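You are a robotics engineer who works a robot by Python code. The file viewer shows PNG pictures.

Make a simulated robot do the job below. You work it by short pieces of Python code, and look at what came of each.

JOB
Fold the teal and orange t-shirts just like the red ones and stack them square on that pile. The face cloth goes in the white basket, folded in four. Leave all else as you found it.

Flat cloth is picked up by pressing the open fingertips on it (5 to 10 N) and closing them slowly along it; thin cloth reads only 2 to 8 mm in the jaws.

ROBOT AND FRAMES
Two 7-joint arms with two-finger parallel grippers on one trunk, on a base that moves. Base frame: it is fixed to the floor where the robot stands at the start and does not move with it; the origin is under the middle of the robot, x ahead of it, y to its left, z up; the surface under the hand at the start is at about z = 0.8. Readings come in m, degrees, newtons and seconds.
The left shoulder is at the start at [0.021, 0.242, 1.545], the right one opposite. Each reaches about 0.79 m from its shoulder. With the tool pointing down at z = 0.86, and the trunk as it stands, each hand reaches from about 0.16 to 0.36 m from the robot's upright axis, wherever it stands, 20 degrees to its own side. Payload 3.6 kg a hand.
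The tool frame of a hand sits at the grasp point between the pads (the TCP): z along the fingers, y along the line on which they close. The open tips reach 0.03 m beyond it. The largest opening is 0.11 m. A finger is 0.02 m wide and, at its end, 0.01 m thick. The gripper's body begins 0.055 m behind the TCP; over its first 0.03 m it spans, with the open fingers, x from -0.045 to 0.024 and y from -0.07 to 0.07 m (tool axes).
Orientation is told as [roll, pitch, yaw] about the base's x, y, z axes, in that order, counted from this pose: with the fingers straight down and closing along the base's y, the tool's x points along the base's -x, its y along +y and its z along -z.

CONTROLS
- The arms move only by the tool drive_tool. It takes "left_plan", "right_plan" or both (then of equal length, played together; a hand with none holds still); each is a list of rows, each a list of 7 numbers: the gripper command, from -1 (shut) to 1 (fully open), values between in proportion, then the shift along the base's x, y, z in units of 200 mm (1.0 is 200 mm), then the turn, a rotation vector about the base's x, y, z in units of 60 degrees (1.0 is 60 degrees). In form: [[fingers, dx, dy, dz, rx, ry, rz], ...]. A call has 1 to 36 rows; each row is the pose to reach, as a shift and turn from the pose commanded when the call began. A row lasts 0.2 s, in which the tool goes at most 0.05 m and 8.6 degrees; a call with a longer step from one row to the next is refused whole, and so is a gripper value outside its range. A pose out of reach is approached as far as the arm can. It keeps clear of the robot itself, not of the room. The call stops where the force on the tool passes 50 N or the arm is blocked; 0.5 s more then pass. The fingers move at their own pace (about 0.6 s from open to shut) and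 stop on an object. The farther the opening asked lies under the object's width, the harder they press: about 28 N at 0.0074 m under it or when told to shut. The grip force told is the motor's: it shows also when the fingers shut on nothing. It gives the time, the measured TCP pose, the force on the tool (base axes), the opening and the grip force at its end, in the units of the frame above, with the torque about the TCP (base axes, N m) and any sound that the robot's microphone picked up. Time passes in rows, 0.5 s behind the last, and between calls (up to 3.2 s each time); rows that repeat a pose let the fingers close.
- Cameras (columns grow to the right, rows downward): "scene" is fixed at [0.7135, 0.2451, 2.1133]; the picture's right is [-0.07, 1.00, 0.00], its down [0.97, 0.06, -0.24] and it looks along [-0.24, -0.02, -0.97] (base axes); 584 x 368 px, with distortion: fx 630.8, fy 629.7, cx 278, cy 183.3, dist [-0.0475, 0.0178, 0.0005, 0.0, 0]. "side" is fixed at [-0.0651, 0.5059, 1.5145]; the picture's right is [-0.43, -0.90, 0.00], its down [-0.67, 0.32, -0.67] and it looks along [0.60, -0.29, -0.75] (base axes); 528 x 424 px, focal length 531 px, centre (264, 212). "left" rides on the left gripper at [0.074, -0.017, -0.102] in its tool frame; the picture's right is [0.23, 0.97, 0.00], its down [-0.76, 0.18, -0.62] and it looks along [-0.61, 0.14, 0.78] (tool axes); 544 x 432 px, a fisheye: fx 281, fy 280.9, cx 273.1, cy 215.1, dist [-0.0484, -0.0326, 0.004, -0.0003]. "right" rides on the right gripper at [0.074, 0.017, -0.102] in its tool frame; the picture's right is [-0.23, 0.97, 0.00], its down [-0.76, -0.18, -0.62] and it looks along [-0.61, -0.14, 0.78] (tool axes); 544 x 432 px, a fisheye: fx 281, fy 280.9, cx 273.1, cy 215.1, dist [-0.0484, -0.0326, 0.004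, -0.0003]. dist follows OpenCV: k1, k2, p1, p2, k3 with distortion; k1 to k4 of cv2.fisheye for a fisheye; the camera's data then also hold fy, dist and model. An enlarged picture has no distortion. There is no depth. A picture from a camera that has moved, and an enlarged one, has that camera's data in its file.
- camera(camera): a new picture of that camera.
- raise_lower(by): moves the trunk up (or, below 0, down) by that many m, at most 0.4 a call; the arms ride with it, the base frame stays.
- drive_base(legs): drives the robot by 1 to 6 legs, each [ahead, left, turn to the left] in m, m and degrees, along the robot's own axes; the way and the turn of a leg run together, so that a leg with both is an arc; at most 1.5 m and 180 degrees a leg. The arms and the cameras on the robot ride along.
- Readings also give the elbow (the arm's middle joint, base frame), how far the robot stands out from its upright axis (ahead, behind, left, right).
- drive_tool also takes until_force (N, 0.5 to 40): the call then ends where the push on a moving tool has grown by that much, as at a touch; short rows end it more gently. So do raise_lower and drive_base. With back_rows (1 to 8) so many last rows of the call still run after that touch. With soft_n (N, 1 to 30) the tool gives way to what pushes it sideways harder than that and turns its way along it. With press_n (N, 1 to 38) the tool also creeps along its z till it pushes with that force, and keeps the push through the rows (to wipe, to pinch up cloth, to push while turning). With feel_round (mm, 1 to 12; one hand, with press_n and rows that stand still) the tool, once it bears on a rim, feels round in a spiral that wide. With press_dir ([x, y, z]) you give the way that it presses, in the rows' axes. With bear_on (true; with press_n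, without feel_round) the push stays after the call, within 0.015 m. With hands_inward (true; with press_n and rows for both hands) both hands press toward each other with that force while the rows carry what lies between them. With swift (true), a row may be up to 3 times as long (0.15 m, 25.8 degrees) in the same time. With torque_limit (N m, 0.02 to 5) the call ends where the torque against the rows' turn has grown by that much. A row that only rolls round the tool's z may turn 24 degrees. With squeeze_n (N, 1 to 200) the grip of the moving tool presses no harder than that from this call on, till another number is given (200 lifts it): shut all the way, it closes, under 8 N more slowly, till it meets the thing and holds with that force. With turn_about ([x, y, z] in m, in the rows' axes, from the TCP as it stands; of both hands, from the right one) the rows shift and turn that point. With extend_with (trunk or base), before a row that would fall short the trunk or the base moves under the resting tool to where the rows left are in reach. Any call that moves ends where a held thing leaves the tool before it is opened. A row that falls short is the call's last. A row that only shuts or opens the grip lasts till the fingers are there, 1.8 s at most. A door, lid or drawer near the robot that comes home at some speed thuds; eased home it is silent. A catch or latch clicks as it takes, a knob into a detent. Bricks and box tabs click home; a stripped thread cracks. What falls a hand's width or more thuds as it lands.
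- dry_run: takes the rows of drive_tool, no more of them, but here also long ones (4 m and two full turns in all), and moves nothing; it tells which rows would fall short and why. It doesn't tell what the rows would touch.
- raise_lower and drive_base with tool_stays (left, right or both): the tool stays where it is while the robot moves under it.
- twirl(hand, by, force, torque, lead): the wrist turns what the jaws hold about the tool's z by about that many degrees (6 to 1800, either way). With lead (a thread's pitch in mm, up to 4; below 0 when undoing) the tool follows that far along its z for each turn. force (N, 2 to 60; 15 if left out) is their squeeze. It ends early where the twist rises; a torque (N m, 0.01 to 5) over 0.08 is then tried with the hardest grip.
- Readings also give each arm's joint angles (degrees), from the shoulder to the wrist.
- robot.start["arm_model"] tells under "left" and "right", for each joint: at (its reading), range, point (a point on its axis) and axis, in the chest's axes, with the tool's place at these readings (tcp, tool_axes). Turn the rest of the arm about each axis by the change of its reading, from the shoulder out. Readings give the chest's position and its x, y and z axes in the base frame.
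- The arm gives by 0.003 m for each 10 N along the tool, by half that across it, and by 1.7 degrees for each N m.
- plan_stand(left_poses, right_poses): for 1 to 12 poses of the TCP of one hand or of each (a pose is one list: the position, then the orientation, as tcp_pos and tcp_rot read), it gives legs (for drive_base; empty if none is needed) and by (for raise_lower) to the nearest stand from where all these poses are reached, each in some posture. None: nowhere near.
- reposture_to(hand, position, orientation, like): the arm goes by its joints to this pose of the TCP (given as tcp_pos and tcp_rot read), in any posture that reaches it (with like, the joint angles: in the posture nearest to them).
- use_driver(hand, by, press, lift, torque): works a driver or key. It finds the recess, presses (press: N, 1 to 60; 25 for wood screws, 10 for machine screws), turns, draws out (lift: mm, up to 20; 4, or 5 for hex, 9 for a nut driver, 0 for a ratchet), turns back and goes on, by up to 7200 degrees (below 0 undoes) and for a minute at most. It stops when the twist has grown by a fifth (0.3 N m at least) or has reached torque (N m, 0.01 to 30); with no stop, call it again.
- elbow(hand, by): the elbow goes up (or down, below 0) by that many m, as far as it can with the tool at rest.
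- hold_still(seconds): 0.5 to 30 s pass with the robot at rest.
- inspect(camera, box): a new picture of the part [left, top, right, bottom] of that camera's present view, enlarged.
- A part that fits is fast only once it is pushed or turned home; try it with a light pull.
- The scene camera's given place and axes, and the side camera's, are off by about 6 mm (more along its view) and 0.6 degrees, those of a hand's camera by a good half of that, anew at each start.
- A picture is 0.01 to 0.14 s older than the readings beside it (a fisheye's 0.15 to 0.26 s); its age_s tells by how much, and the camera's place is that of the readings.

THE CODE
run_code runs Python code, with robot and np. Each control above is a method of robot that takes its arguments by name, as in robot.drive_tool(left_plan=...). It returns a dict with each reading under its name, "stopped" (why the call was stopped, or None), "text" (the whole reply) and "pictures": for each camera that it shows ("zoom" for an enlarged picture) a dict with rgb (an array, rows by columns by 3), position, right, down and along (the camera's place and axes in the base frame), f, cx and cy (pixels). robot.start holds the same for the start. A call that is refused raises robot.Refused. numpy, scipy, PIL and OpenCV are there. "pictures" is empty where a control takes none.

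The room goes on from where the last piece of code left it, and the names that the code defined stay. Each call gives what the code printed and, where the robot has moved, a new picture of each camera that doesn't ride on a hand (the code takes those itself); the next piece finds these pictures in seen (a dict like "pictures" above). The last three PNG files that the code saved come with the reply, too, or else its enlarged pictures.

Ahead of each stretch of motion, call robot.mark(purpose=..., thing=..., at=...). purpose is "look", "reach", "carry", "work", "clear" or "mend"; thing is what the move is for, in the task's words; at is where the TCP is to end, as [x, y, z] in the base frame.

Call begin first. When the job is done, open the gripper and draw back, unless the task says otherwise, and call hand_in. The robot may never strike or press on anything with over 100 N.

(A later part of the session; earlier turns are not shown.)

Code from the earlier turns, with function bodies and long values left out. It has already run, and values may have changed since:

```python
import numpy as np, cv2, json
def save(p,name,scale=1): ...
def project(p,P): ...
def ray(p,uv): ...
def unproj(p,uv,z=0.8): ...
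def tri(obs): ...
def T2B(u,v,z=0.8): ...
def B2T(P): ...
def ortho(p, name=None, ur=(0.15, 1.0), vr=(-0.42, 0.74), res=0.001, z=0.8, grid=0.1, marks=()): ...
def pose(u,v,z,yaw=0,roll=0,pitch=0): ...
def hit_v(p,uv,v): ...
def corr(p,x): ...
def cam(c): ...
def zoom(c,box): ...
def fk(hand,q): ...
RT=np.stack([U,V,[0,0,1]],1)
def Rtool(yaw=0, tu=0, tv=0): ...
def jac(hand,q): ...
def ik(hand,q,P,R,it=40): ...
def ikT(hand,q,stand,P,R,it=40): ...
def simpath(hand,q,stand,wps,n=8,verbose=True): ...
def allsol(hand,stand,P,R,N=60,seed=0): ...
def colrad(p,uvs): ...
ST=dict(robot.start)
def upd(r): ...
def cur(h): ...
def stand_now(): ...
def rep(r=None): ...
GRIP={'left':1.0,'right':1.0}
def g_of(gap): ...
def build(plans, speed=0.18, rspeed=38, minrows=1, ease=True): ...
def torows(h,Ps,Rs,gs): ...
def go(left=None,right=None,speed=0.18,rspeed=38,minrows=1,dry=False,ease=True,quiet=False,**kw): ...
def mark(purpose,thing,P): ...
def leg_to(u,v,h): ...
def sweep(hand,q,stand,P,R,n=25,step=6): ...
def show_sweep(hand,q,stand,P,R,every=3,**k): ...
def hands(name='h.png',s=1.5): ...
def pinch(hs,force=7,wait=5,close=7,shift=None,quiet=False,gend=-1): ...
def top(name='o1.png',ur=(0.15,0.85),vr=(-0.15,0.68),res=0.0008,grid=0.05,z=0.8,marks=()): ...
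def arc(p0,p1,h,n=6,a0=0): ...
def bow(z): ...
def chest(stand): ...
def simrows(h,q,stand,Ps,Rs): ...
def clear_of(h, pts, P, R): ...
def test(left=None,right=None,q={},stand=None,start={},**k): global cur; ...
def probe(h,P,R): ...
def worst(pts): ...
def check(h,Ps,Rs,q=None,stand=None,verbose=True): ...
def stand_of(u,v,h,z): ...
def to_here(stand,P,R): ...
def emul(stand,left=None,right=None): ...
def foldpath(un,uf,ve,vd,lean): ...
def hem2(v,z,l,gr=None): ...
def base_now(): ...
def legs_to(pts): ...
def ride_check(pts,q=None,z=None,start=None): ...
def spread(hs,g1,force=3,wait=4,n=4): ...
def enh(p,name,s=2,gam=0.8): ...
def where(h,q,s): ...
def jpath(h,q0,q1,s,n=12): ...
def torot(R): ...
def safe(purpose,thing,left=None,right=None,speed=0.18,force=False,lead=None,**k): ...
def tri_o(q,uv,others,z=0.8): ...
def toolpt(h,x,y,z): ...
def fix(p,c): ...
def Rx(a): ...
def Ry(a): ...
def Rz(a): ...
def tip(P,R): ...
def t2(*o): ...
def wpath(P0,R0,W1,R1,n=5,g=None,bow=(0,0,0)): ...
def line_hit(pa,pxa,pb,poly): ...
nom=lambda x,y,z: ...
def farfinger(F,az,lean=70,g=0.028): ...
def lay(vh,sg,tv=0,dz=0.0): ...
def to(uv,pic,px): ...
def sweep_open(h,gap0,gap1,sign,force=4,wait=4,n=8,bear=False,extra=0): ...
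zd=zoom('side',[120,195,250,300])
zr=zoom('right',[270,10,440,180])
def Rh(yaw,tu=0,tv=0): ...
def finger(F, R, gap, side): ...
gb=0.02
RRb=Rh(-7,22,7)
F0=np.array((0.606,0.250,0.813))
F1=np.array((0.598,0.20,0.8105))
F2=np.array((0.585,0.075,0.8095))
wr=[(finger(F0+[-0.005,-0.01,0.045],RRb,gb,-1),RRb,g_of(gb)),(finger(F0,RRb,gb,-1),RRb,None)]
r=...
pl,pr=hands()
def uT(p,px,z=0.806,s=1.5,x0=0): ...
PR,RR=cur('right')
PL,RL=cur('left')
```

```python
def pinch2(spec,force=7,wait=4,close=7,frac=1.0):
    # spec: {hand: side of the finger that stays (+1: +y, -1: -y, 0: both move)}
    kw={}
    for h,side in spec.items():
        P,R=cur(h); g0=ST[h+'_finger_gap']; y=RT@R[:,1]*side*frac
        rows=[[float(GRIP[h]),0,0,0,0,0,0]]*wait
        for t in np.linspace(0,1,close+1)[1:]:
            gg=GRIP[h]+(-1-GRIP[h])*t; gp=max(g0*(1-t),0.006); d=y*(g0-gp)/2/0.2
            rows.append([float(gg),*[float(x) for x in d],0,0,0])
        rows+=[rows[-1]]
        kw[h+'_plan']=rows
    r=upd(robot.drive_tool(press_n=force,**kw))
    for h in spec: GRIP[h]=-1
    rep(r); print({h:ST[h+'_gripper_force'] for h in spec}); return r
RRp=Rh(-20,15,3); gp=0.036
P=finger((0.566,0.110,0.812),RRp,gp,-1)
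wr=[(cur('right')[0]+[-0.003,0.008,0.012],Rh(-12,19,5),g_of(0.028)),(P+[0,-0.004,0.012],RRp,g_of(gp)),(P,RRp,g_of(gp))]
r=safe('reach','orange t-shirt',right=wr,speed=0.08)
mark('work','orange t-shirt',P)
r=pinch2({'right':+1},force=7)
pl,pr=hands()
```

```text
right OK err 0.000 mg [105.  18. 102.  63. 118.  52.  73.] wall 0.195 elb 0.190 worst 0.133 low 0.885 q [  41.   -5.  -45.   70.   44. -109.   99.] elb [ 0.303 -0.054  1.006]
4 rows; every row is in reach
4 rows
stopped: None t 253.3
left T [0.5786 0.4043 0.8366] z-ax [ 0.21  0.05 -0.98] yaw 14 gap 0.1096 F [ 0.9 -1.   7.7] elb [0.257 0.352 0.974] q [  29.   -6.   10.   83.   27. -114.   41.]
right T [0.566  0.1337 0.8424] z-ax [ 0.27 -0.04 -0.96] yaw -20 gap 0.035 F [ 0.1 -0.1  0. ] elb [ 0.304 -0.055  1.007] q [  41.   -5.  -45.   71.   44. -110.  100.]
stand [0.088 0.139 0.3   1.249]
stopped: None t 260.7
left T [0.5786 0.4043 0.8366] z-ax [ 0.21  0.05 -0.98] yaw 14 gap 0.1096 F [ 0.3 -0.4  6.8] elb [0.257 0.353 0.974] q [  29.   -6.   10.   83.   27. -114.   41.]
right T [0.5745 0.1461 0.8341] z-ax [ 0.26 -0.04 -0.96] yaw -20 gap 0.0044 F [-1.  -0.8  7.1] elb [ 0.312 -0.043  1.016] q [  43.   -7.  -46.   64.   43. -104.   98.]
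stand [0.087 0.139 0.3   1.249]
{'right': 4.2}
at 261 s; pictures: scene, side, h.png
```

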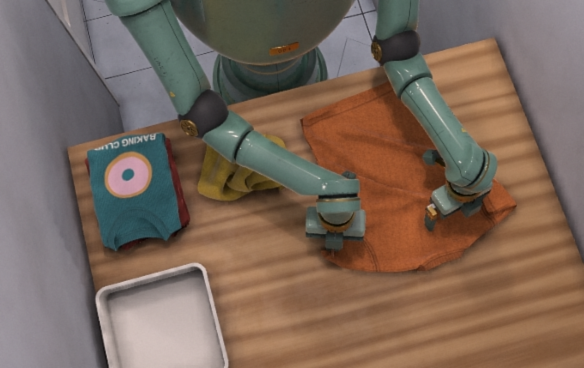

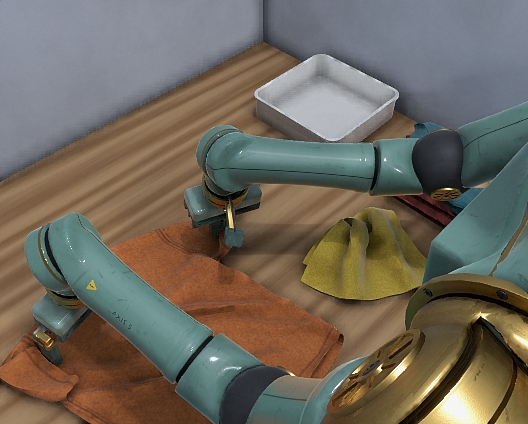

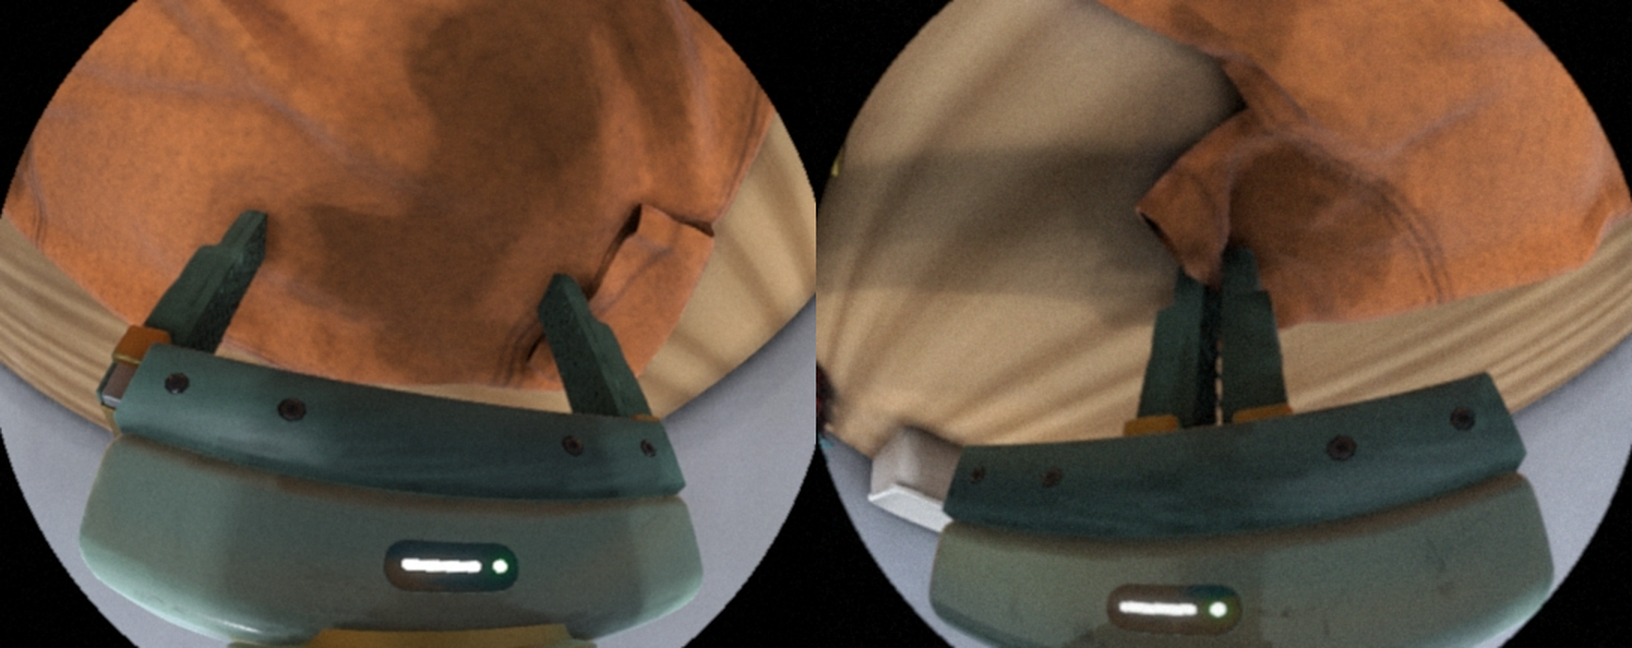

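```python
PL,RL=cur('left'); PR,RR=cur('right')
RLb=Rh(16,12,-5)
wl=[(finger((0.571,0.464,0.8105),Rh(14,12,-2),0.10,+1),Rh(14,12,-2),g_of(0.10)),(finger((0.571,0.466,0.8095),RLb,0.04,+1),RLb,g_of(0.04)),
    (finger((0.572,0.49,0.809),RLb,0.036,+1),RLb,g_of(0.036)),(finger((0.572,0.536,0.809),RLb,0.036,+1),RLb,None)]
wr=[(PR+[0,0,0.008],RR,None),(PR+[0,-0.004,0.012],RR,None),(PR+[-0.002,-0.045,0.012],RR,None),(PR+[-0.003,-0.068,0.012],RR,None)]
r=safe('work','orange t-shirt',left=wl,right=wr,speed=0.06,lead='left')
q=top('o1.png',ur=(0.2,0.75),vr=(0.0,0.62),res=0.0006,grid=0.05,z=0.805)
pl,pr=hands()
```

```text
left OK err 0.000 mg [ 95.  17. 126.  59. 126.  48. 131.] wall 0.048 elb 0.158 worst -0.047 low 0.883 q [  32.    4.   21.   80.   38. -115.   32.] elb [0.264 0.412 0.979]
right OK err 0.000 mg [105.  16. 101.  63. 116.  52.  74.] wall 0.201 elb 0.196 worst 0.133 low 0.884 q [  39.    2.  -41.   78.   48. -112.   96.] elb [ 0.297 -0.094  0.997]
11 rows; every row is in reach
11 rows
stopped: None t 263.6
left T [0.5723 0.5138 0.8388] z-ax [ 0.22 -0.03 -0.97] yaw 15 gap 0.0354 F [ 0.1 -4.5  5.4] elb [0.266 0.411 0.979] q [  31.    3.   22.   80.   38. -115.   32.]
right T [0.5706 0.079  0.8434] z-ax [ 0.26 -0.03 -0.97] yaw -20 gap 0.0047 F [0.2 4.4 0. ] elb [ 0.295 -0.093  0.995] q [  38.    2.  -41.   78.   47. -111.   95.]
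stand [0.088 0.139 0.3   1.249]
at 264 s; pictures: scene, side, o1.png, h.png
```

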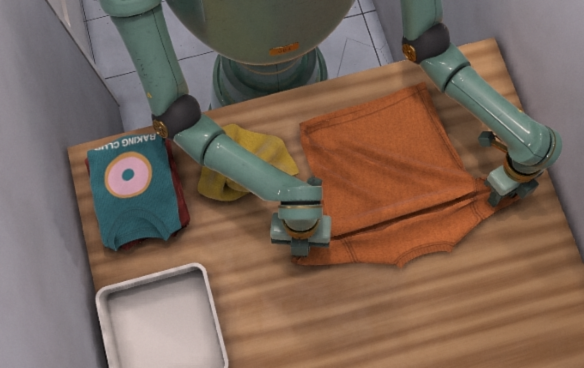

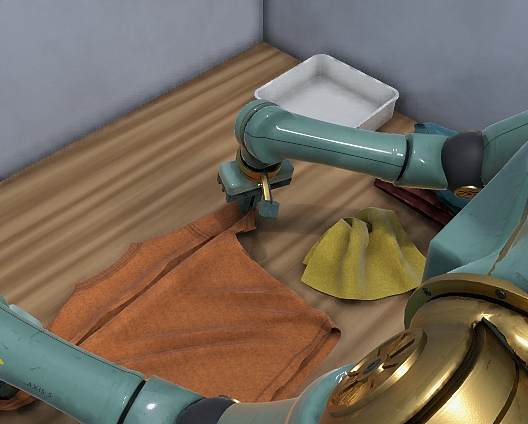

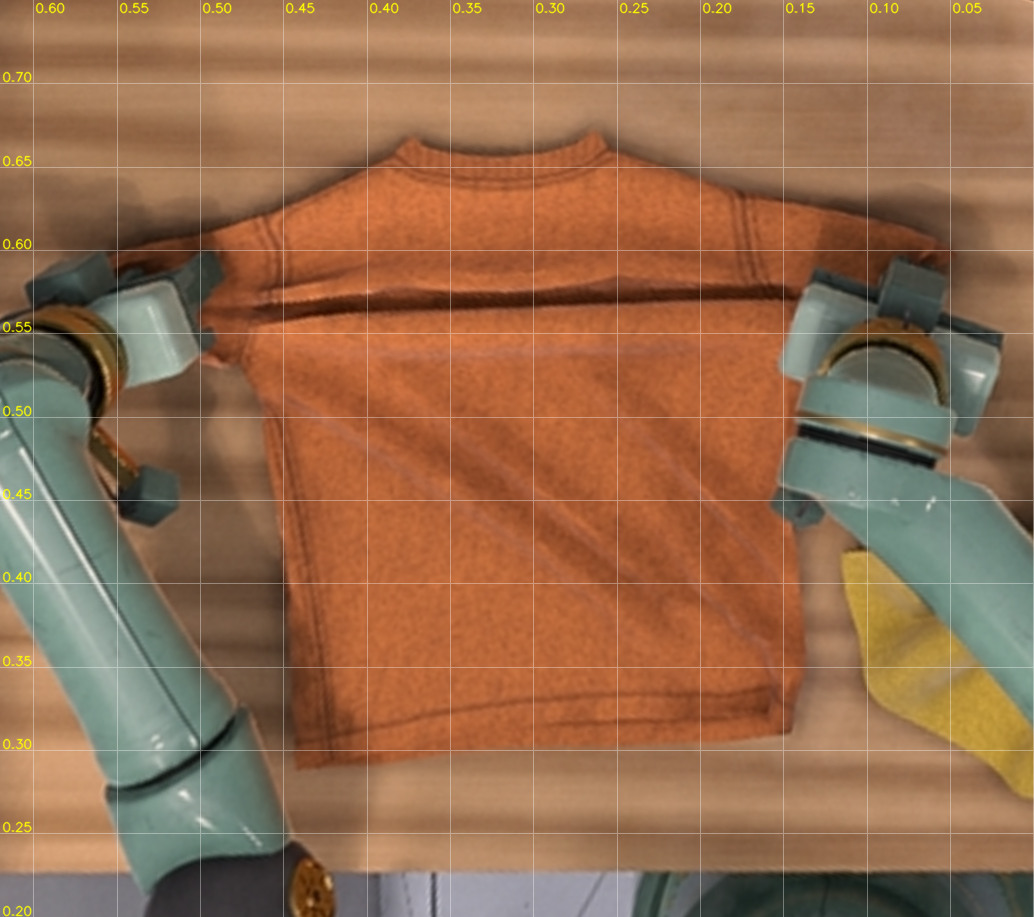

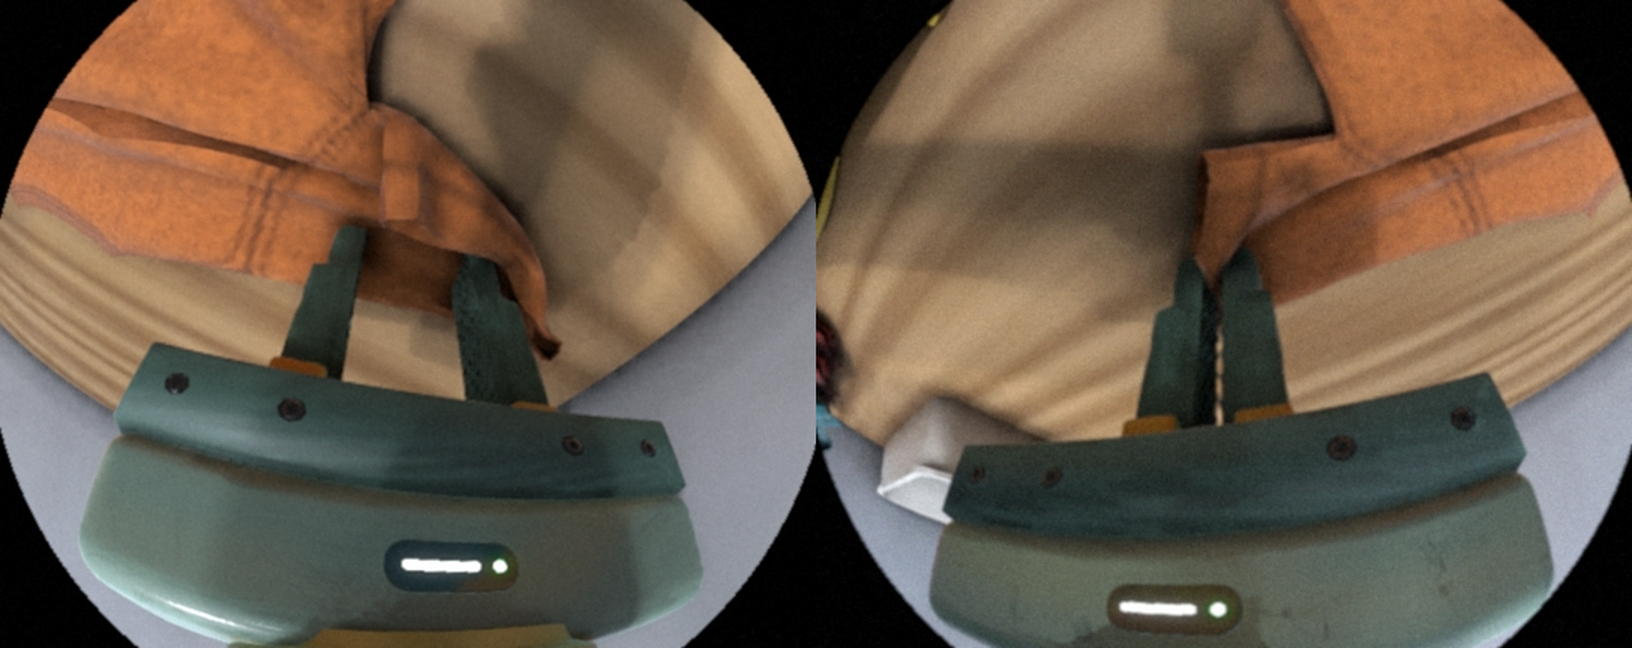

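```python
zl=zoom('left',[190,40,420,270]); enh(zl,'a.png',2)
zs=zoom('scene',[440,140,560,250]); save(zs,'b.png',2)
zd=zoom('side',[0,190,280,424]); save(zd,'c.png',2)
```

```text
at 264 s; pictures: a.png, b.png, c.png
```

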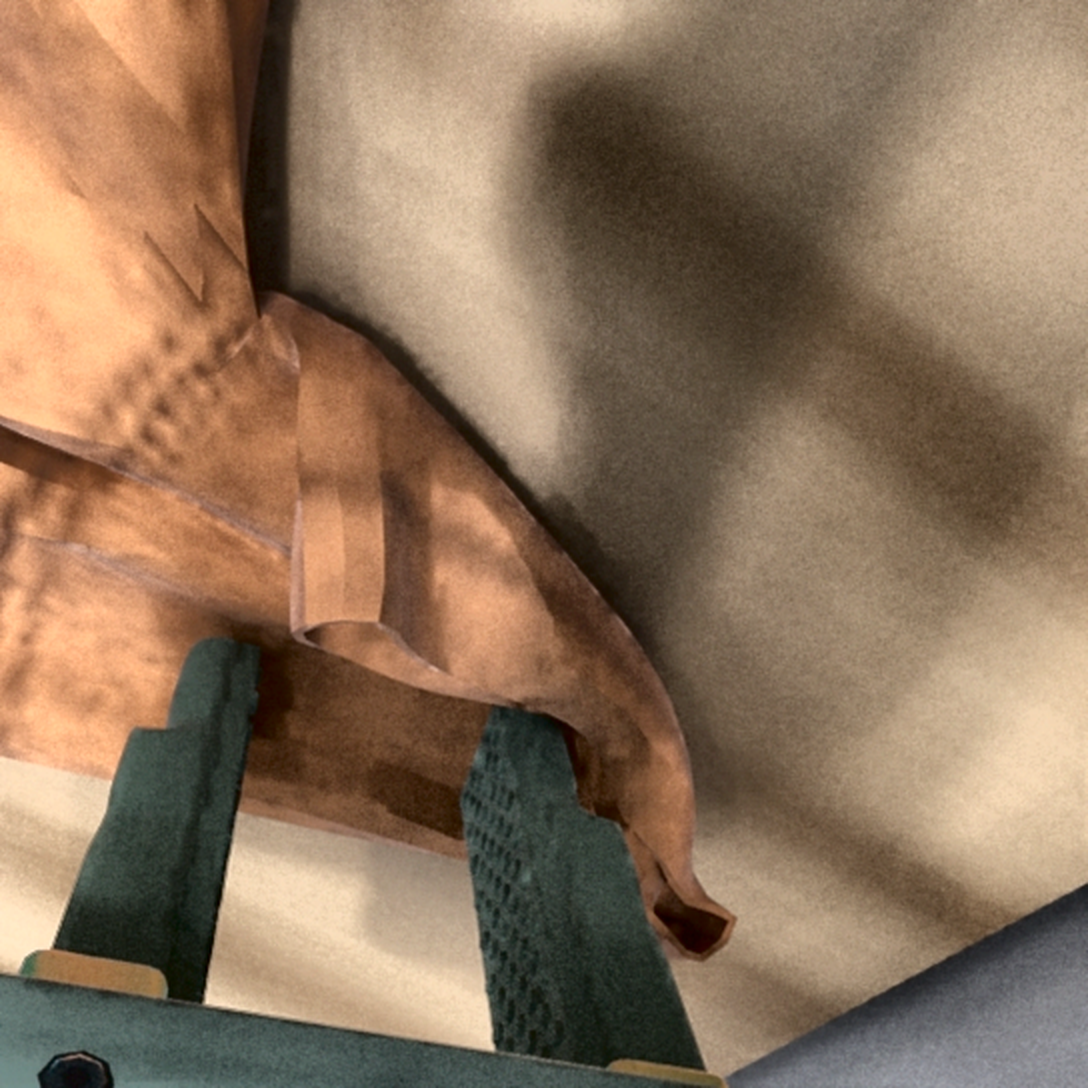

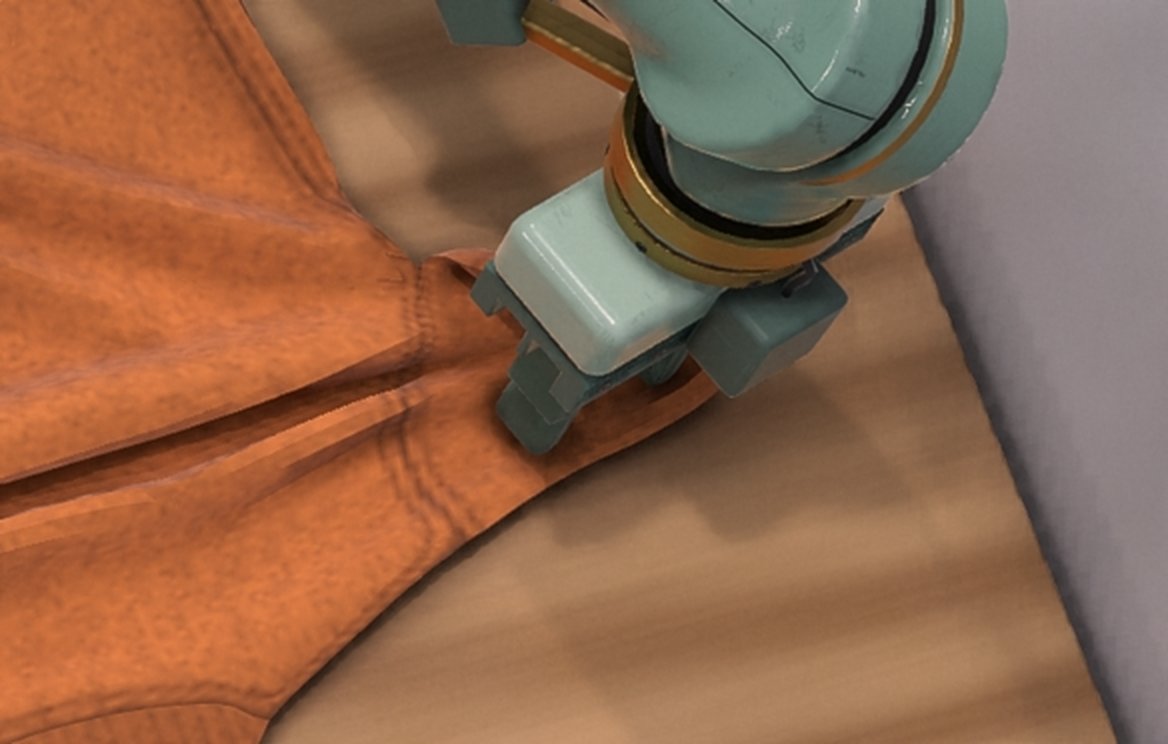

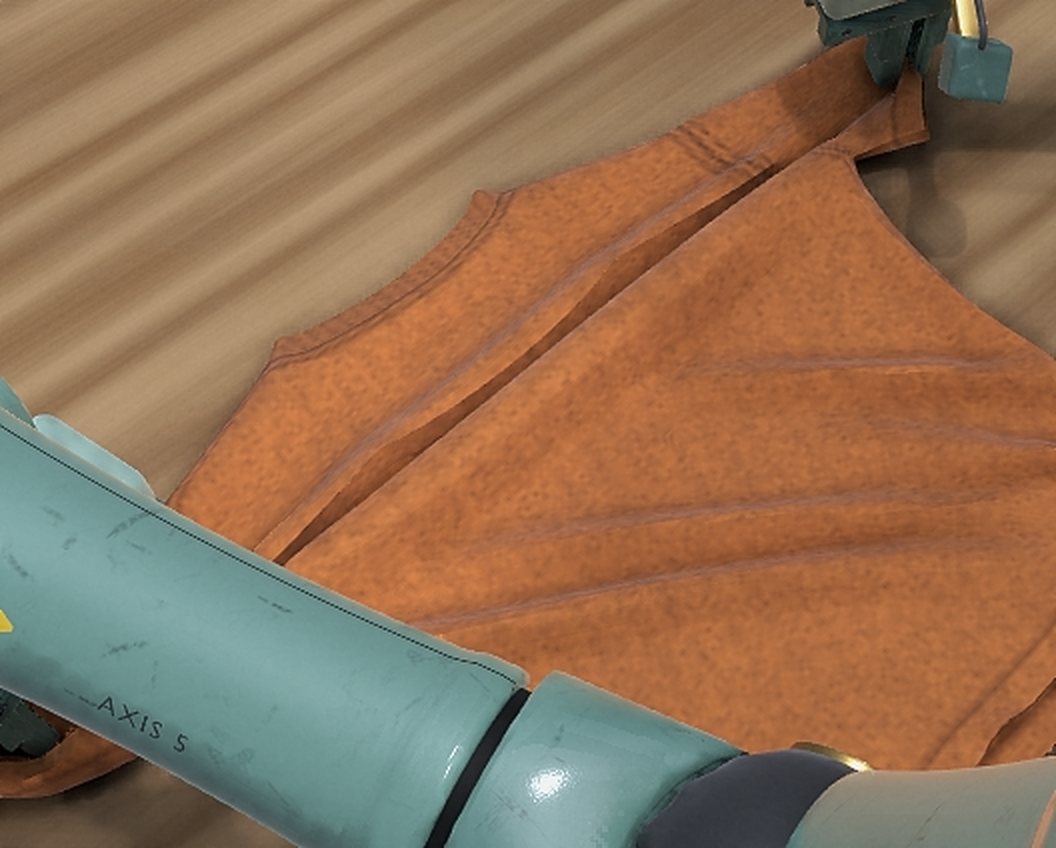

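```python
PL,RL=cur('left'); PR,RR=cur('right')
wl=[(PL+[0,-0.012,0.002],RL,None),(PL+[0,-0.012,0.008],RL,None),(PL+[-0.018,0.008,0.007],RL,None),(PL+[-0.04,0.026,0.006],RL,None)]
wr=[(PR+[0,0.006,0.002],RR,None),(PR+[0,0.006,0.003],RR,None),(PR+[0.002,-0.002,0.003],RR,None),(PR+[0.004,-0.012,0.003],RR,None)]
r=safe('mend','orange t-shirt',left=wl,right=wr,speed=0.045,lead='left')
q=top('o1.png',ur=(0.2,0.75),vr=(0.0,0.62),res=0.0006,grid=0.05,z=0.805)
pl,pr=hands()
```

```text
left OK err 0.000 mg [ 93.  25. 120.  56. 121.  43. 139.] wall 0.023 elb 0.158 worst -0.074 low 0.881 q [  27.    3.   27.   88.   43. -121.   30.] elb [0.241 0.412 0.966]
right OK err 0.000 mg [104.  24. 106.  65. 116.  52.  76.] wall 0.195 elb 0.190 worst 0.124 low 0.887 q [  38.    3.  -40.   79.   48. -112.   94.] elb [ 0.296 -0.1    0.996]
9 rows; every row is in reach
9 rows
stopped: None t 266.3
left T [0.5318 0.5414 0.8427] z-ax [ 0.22 -0.03 -0.97] yaw 15 gap 0.0363 F [0.6 0.7 0.6] elb [0.24  0.413 0.966] q [  26.    3.   27.   88.   42. -121.   30.]
right T [0.5756 0.067  0.8453] z-ax [ 0.26 -0.04 -0.96] yaw -20 gap 0.0043 F [-0.2  0.2 -0.1] elb [ 0.297 -0.101  0.996] q [  38.    4.  -40.   78.   48. -112.   95.]
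stand [0.089 0.14  0.3   1.249]
at 266 s; pictures: scene, side, o1.png, h.png
```

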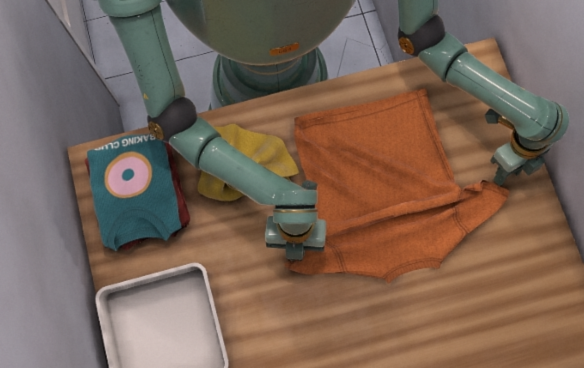

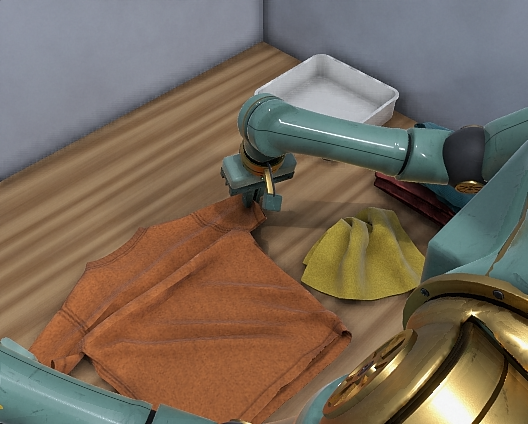

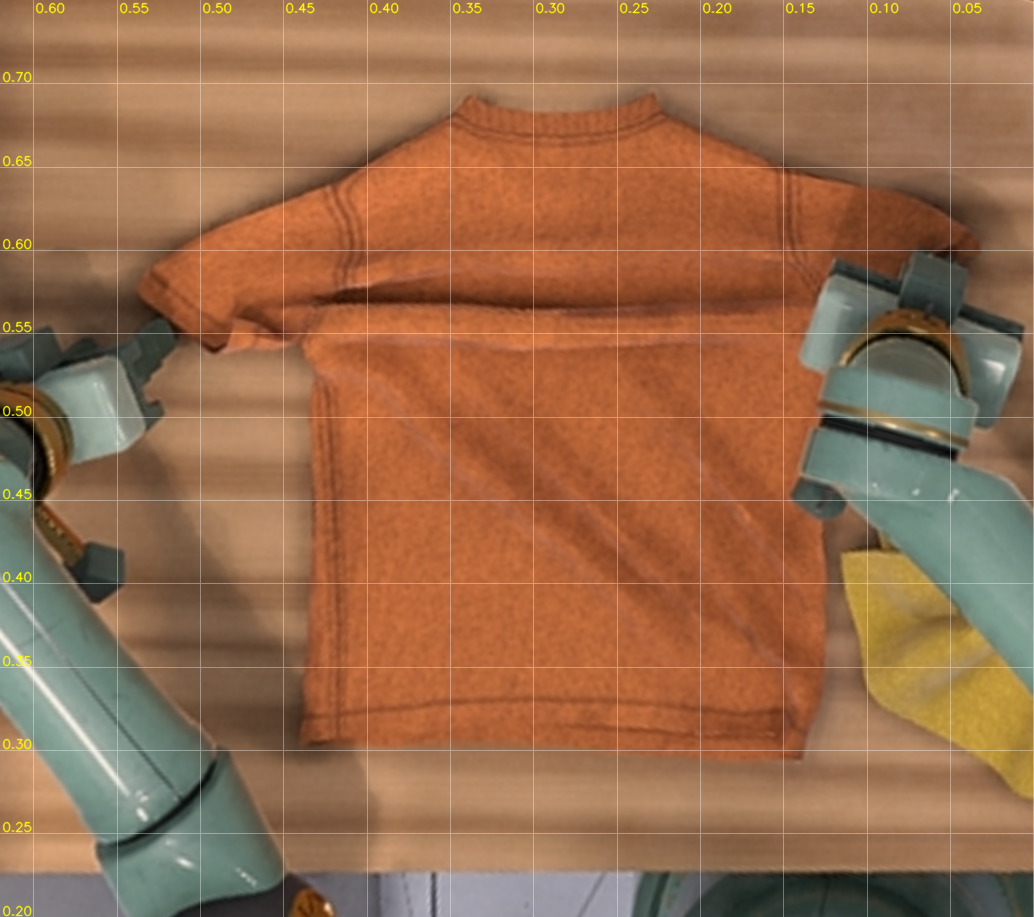

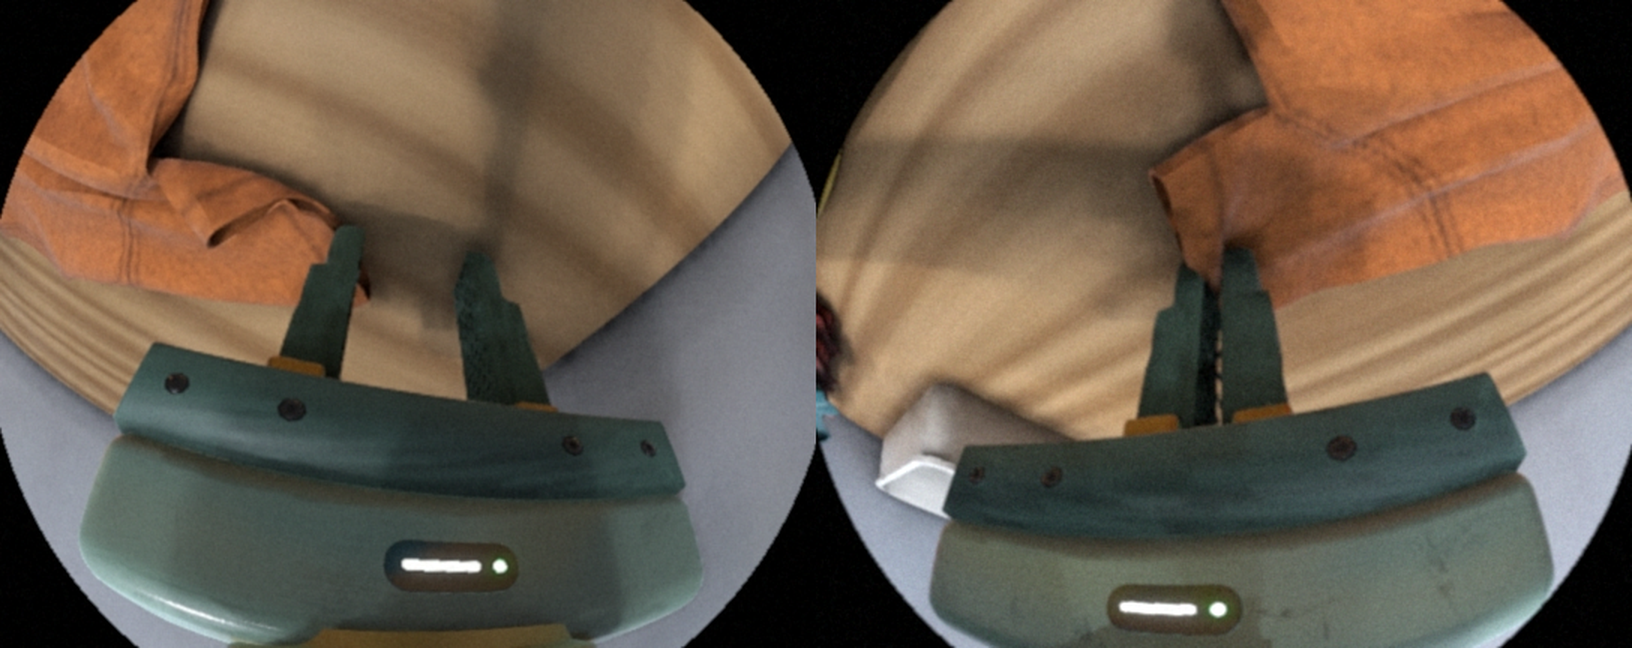

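```python
PL,RL=cur('left'); PR,RR=cur('right')
R0=Rh(0,6,0)
wl=[(PL+[-0.02,-0.02,0.05],Rh(12,12,-2),g_of(0.05)),((0.40,0.34,0.89),Rh(3,8,0),g_of(0.1)),((0.372,0.288,0.855),R0,g_of(0.108)),((0.37,0.287,0.841),R0,None)]
ok,qq=test(left=wl)
wl2=wl+[((0.33,0.287,0.836),R0,None),((0.32,0.26,0.88),Rh(0,4,-4),g_of(0.05)),((0.305,0.165,0.86),Rh(0,2,3),g_of(0.036)),((0.305,0.162,0.836),Rh(0,2,3),None)]
test(left=wl2); r=go(left=wl2,dry=True)
```

```text
left BAD err 0.000 mg [ 59.   2. 120.  14. 120.  26. 127.] wall 0.030 elb 0.166 worst -0.093 low 0.876 q [  -7.  -19.   -8.  123.   28. -132.   45.] elb [0.071 0.278 0.953]
left BAD err 0.000 mg [ 47.   2. 111.   8. 120.  27. 110.] wall 0.030 elb 0.166 worst -0.093 low 0.876 q [ -17.  -19.  -35.  117.    8. -123.   62.] elb [0.018 0.265 0.97 ]
16 rows; every row is in reach
at 266 s; pictures: scene, side
```

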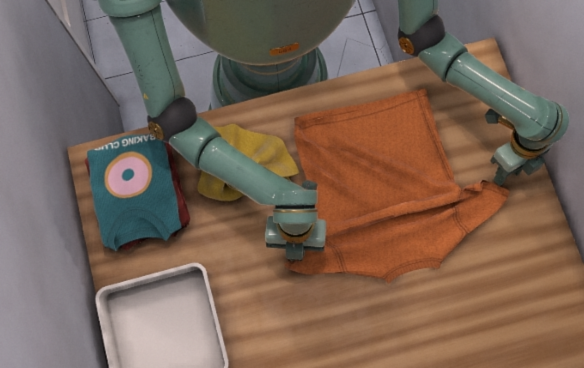

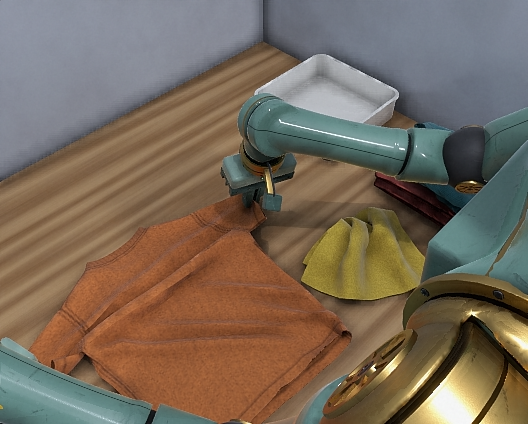

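```python
PL,RL=cur('left'); PR,RR=cur('right')
hov=((0.44,0.36,0.89),Rh(3,10,-3),g_of(0.1))
ok,q1=test(left=[(PL+[-0.02,-0.02,0.045],Rh(12,12,-2),g_of(0.05)),hov])
qR=np.array(ST['right_joint angles'],float)
def stay(h,q,s0,s1,P,R,n=8):
    for t in np.linspace(0,1,n+1)[1:]:
        s=tuple(np.array(s0)*(1-t)+np.array(s1)*t); o=ikT(h,q,s,np.array(P),R); q=o[0] if isinstance(o,tuple) else o
    return q
for (bu,bv,hd,zt) in ((0.05,0.14,14,1.249),(0.05,0.14,14,1.29),(0.045,0.14,18,1.30)):
    s1=stand_of(bu,bv,hd,zt); print('--',hd,zt,np.round(s1,3))
    ql=stay('left',q1['left'],stand_now(),s1,hov[0],hov[1]); qr=stay('right',qR,stand_now(),s1,PR,RR)
    print(np.round(ql),np.round(qr),np.round(where('left',ql,s1)[2][3],3),np.round(where('right',qr,s1)[2][3],3))
    wl=[((0.37,0.287,0.841),R0,None),((0.33,0.287,0.836),R0,None),((0.32,0.26,0.88),Rh(0,4,-4),g_of(0.05)),((0.305,0.165,0.86),Rh(0,2,3),g_of(0.036)),((0.305,0.162,0.836),Rh(0,2,3),None),((0.305,0.2,0.87),Rh(0,2,0),None),((0.305,0.24,0.842),Rh(0,2,0),None)]
    ok,q2=test(left=wl,q={'left':ql},stand=s1,start={'left':(np.array(hov[0]),hov[1])})
    test(right=[((0.575,0.19,0.95),Rh(0,18,10),None),((0.575,0.327,0.85),Rh(18,22,12),None),((0.575,0.37,0.85),Rh(18,24,22),None)],q={'right':qr},stand=s1,start={'right':(PR,RR)})
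    test(left=[((0.42,0.36,0.92),Rh(8,12,0),None),((0.565,0.50,0.84),Rh(20,15,-3),None),((0.565,0.38,0.95),Rh(0,15,-3),None),((0.565,0.25,0.85),Rh(-18,20,-8),None),((0.565,0.19,0.85),Rh(-18,22,-12),None)],q=q2,stand=s1,start={'left':(np.array(wl[-1][0]),wl[-1][1])})
```

```text
left BAD err 0.000 mg [ 72.   4. 120.  19. 120.  29. 137.] wall 0.031 elb 0.166 worst -0.092 low 0.877 q [   6.  -19.    9.  125.   36. -134.   35.] elb [0.138 0.283 0.951]
-- 14 1.249 [ 0.086  0.149 14.     1.249]
[  12.  -21.   -4.  112.   31. -130.   34.] [  27.   17.  -33.   97.   46. -115.  104.] [0.13  0.294 0.96 ] [ 0.311 -0.125  0.974]
left BAD err 0.000 mg [ 53.   2. 103.  18. 135.  30. 110.] wall 0.231 elb 0.282 worst -0.023 low 0.884 q [ -12.  -14.  -33.  120.   23. -129.   53.] elb [0.003 0.286 0.954]
right OK err 0.000 mg [ 94.  16.  93.  41. 108.  36.  68.] wall 0.179 elb 0.174 worst 0.109 low 0.857 q [ 48.  -7. -54.  58.  40. -62.  64.] elb [0.36  0.03  1.029]
left BAD err 0.000 mg [ 56.   2. 116.  19. 123.  24. 120.] wall 0.069 elb 0.138 worst -0.050 low 0.872 q [ 31. -16. -26.  72.  36. -87.  23.] elb [0.214 0.33  0.989]
-- 14 1.29 [ 0.078  0.147 14.     1.29 ]
[  10.  -15.   -6.  105.   30. -119.   33.] [  27.   18.  -37.   88.   41. -103.  101.] [0.114 0.317 0.992] [ 0.308 -0.128  1.018]
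left BAD err 0.000 mg [ 51.   2. 107.  25. 137.  43. 118.] wall 0.231 elb 0.261 worst -0.011 low 0.884 q [ -13.  -14.  -29.  113.   17. -116.   45.] elb [-0.006  0.284  0.996]
right OK err 0.000 mg [ 94.  13.  90.  41. 114.  49.  71.] wall 0.172 elb 0.167 worst 0.119 low 0.857 q [ 48. -10. -57.  43.  39. -49.  57.] elb [0.35  0.047 1.08 ]
left BAD err 0.000 mg [ 54.   4. 120.  26. 129.  38. 128.] wall 0.069 elb 0.142 worst -0.037 low 0.872 q [ 31. -17. -23.  61.  32. -76.  15.] elb [0.212 0.324 1.035]
-- 18 1.3 [ 0.071  0.148 18.     1.3  ]
[  12.  -15.  -10.   99.   29. -114.   32.] [  24.   22.  -35.   89.   41. -101.  102.] [0.109 0.324 1.006] [ 0.313 -0.132  1.029]
left BAD err 0.000 mg [ 53.   2. 106.  30. 138.  45. 119.] wall 0.231 elb 0.254 worst 0.002 low 0.884 q [ -10.  -14.  -31.  107.   17. -114.   44.] elb [-0.006  0.284  1.003]
right OK err 0.000 mg [ 91.  17.  92.  44. 114.  51.  70.] wall 0.167 elb 0.162 worst 0.120 low 0.857 q [ 46.  -6. -55.  46.  38. -49.  59.] elb [0.355 0.044 1.081]
left BAD err 0.000 mg [ 57.   3. 117.  31. 130.  41. 129.] wall 0.069 elb 0.136 worst -0.024 low 0.872 q [ 36. -20. -25.  49.  32. -69.  11.] elb [0.216 0.324 1.067]
at 266 s; pictures: none, as the robot has not moved
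```

```python
hov=((0.49,0.37,0.875),Rh(3,14,-3),g_of(0.1))
r=safe('reach','orange t-shirt',left=[(PL+[-0.005,-0.03,0.04],Rh(12,12,-2),g_of(0.05)),hov])
mark('reach','orange t-shirt',hov[0])
print(leg_to(0.048,0.14,16), base_now())
r=upd(robot.drive_base(legs=[[0,0,16]],tool_stays='both')); rep(r)
r=upd(robot.raise_lower(by=0.04,tool_stays='both')); rep(r)
```

```text
left BAD err 0.000 mg [ 77.  10. 121.  29. 122.  39. 140.] wall 0.036 elb 0.167 worst -0.084 low 0.876 q [  11.  -13.    8.  115.   34. -122.   32.] elb [0.163 0.315 0.946]
6 rows; every row is in reach
NOT RUN
[-0.003086358042167969, 0.0008211390483686805, 15.700000000000003] (np.float64(0.051161682526805544), np.float64(0.13962586522928466), np.float64(0.3000000000000007))
stopped: None t 269.0
left T [0.533  0.5402 0.843 ] z-ax [ 0.32 -0.   -0.95] yaw 15 gap 0.0363 F [-0.   0.9  0.2] elb [0.227 0.428 1.   ] q [  38.   -3.   10.   70.   34. -110.   27.]
right T [0.5758 0.0654 0.8451] z-ax [ 0.36 -0.08 -0.93] yaw -20 gap 0.0043 F [-0.1  0.3 -0.1] elb [ 0.319 -0.121  0.972] q [  26.   18.  -27.   97.   54. -120.  104.]
stand [ 0.087  0.149 16.3    1.248]
stopped: None t 270.2
left T [0.5326 0.5396 0.8428] z-ax [ 0.32 -0.   -0.95] yaw 15 gap 0.0363 F [0.1 0.4 0. ] elb [0.221 0.44  1.046] q [ 38.  -1.   7.  58.  32. -97.  23.]
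right T [0.5756 0.0655 0.8446] z-ax [ 0.35 -0.08 -0.93] yaw -20 gap 0.0043 F [0.2 0.2 0.1] elb [ 0.315 -0.124  1.016] q [  25.   18.  -31.   88.   48. -108.   99.]
stand [ 0.078  0.146 16.3    1.289]
at 270 s; pictures: scene, side
```

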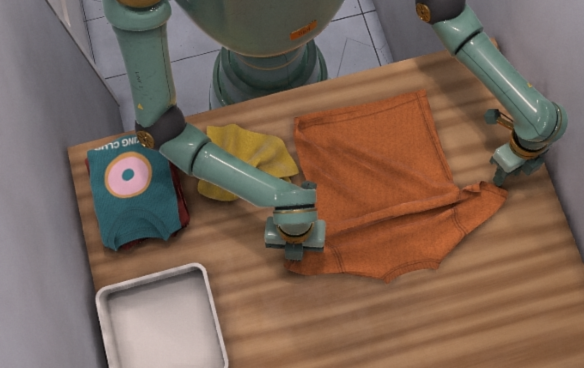

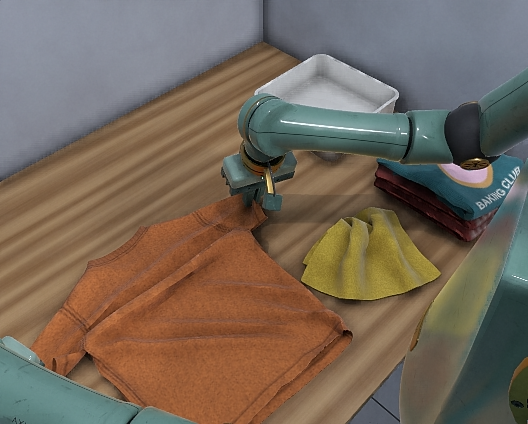

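```python
PL,RL=cur('left')
R0=Rh(0,6,0)
wl=[(PL+[-0.015,-0.03,0.04],Rh(12,14,-2),g_of(0.05)),((0.41,0.35,0.885),Rh(3,8,0),g_of(0.1)),((0.372,0.288,0.858),R0,g_of(0.108)),((0.37,0.287,0.843),R0,None)]
ok,qq=test(left=wl); r=go(left=wl,dry=True)
```

```text
left BAD err 0.000 mg [ 62.   2. 129.  33. 134.  51. 141.] wall 0.039 elb 0.148 worst -0.050 low 0.892 q [  -4.  -19.  -18.  106.   15. -110.   31.] elb [0.043 0.274 0.994]
10 rows; every row is in reach
at 270 s; pictures: scene, side
```

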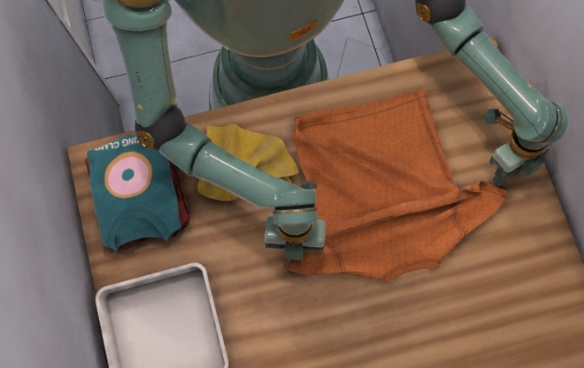

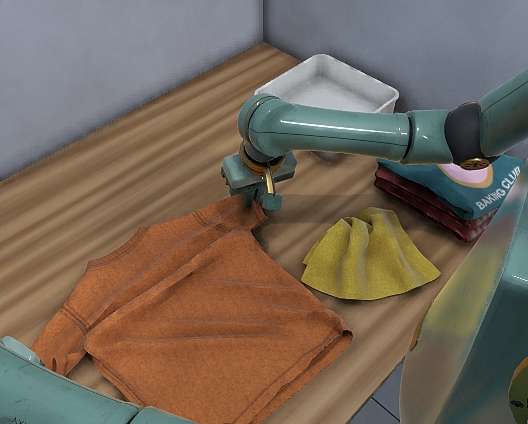

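```python
r=safe('reach','orange t-shirt',left=wl,force=True)
def drag(h,d,force=4,wait=4,n=5):
    dd=RT@np.array(d)/0.2; g=float(GRIP[h])
    rows=[[g,0,0,0,0,0,0]]*wait+[[g,*[float(x) for x in dd*t],0,0,0] for t in np.linspace(0,1,n+1)[1:]]
    r=upd(robot.drive_tool(**{h+'_plan':rows,'press_n':force})); rep(r); return r
if ST['stopped'] is None and cur('left')[0][0]<0.38:
    mark('mend','orange t-shirt',cur('left')[0]+[-0.04,0,-0.006])
    r=drag('left',(-0.04,0,0),force=4)
q=top('o1.png',ur=(0.2,0.75),vr=(0.0,0.62),res=0.0006,grid=0.05,z=0.805)
pl,pr=hands()
```

```text
left BAD err 0.000 mg [ 62.   2. 129.  33. 134.  51. 141.] wall 0.039 elb 0.148 worst -0.050 low 0.892 q [  -4.  -19.  -18.  106.   15. -110.   31.] elb [0.043 0.274 0.994]
10 rows; every row is in reach
10 rows
stopped: None t 272.6
left T [0.3707 0.2872 0.8433] z-ax [ 0.21  0.   -0.98] yaw 0 gap 0.1073 F [0.2 0.8 0.5] elb [0.099 0.375 0.981] q [  12.   -2.  -34.   99.   52. -135.   69.]
right T [0.5757 0.0655 0.8452] z-ax [ 0.44 -0.11 -0.89] yaw -20 gap 0.0043 F [ 0.2  0.  -0.1] elb [ 0.315 -0.124  1.015] q [  25.   18.  -31.   89.   48. -108.  100.]
stand [ 0.078  0.146 16.3    1.288]
stopped: None t 274.8
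left T [0.3302 0.2872 0.8346] z-ax [ 0.21  0.   -0.98] yaw 0 gap 0.1073 F [1.4 0.8 2.8] elb [0.06  0.381 0.975] q [   5.    1.  -35.  106.   51. -134.   69.]
right T [0.5754 0.0654 0.8451] z-ax [ 0.44 -0.11 -0.89] yaw -20 gap 0.0043 F [-0.2  0.5 -0.1] elb [ 0.315 -0.124  1.015] q [  25.   18.  -31.   89.   48. -108.  100.]
stand [ 0.078  0.146 16.3    1.288]
at 275 s; pictures: scene, side, o1.png, h.png
```

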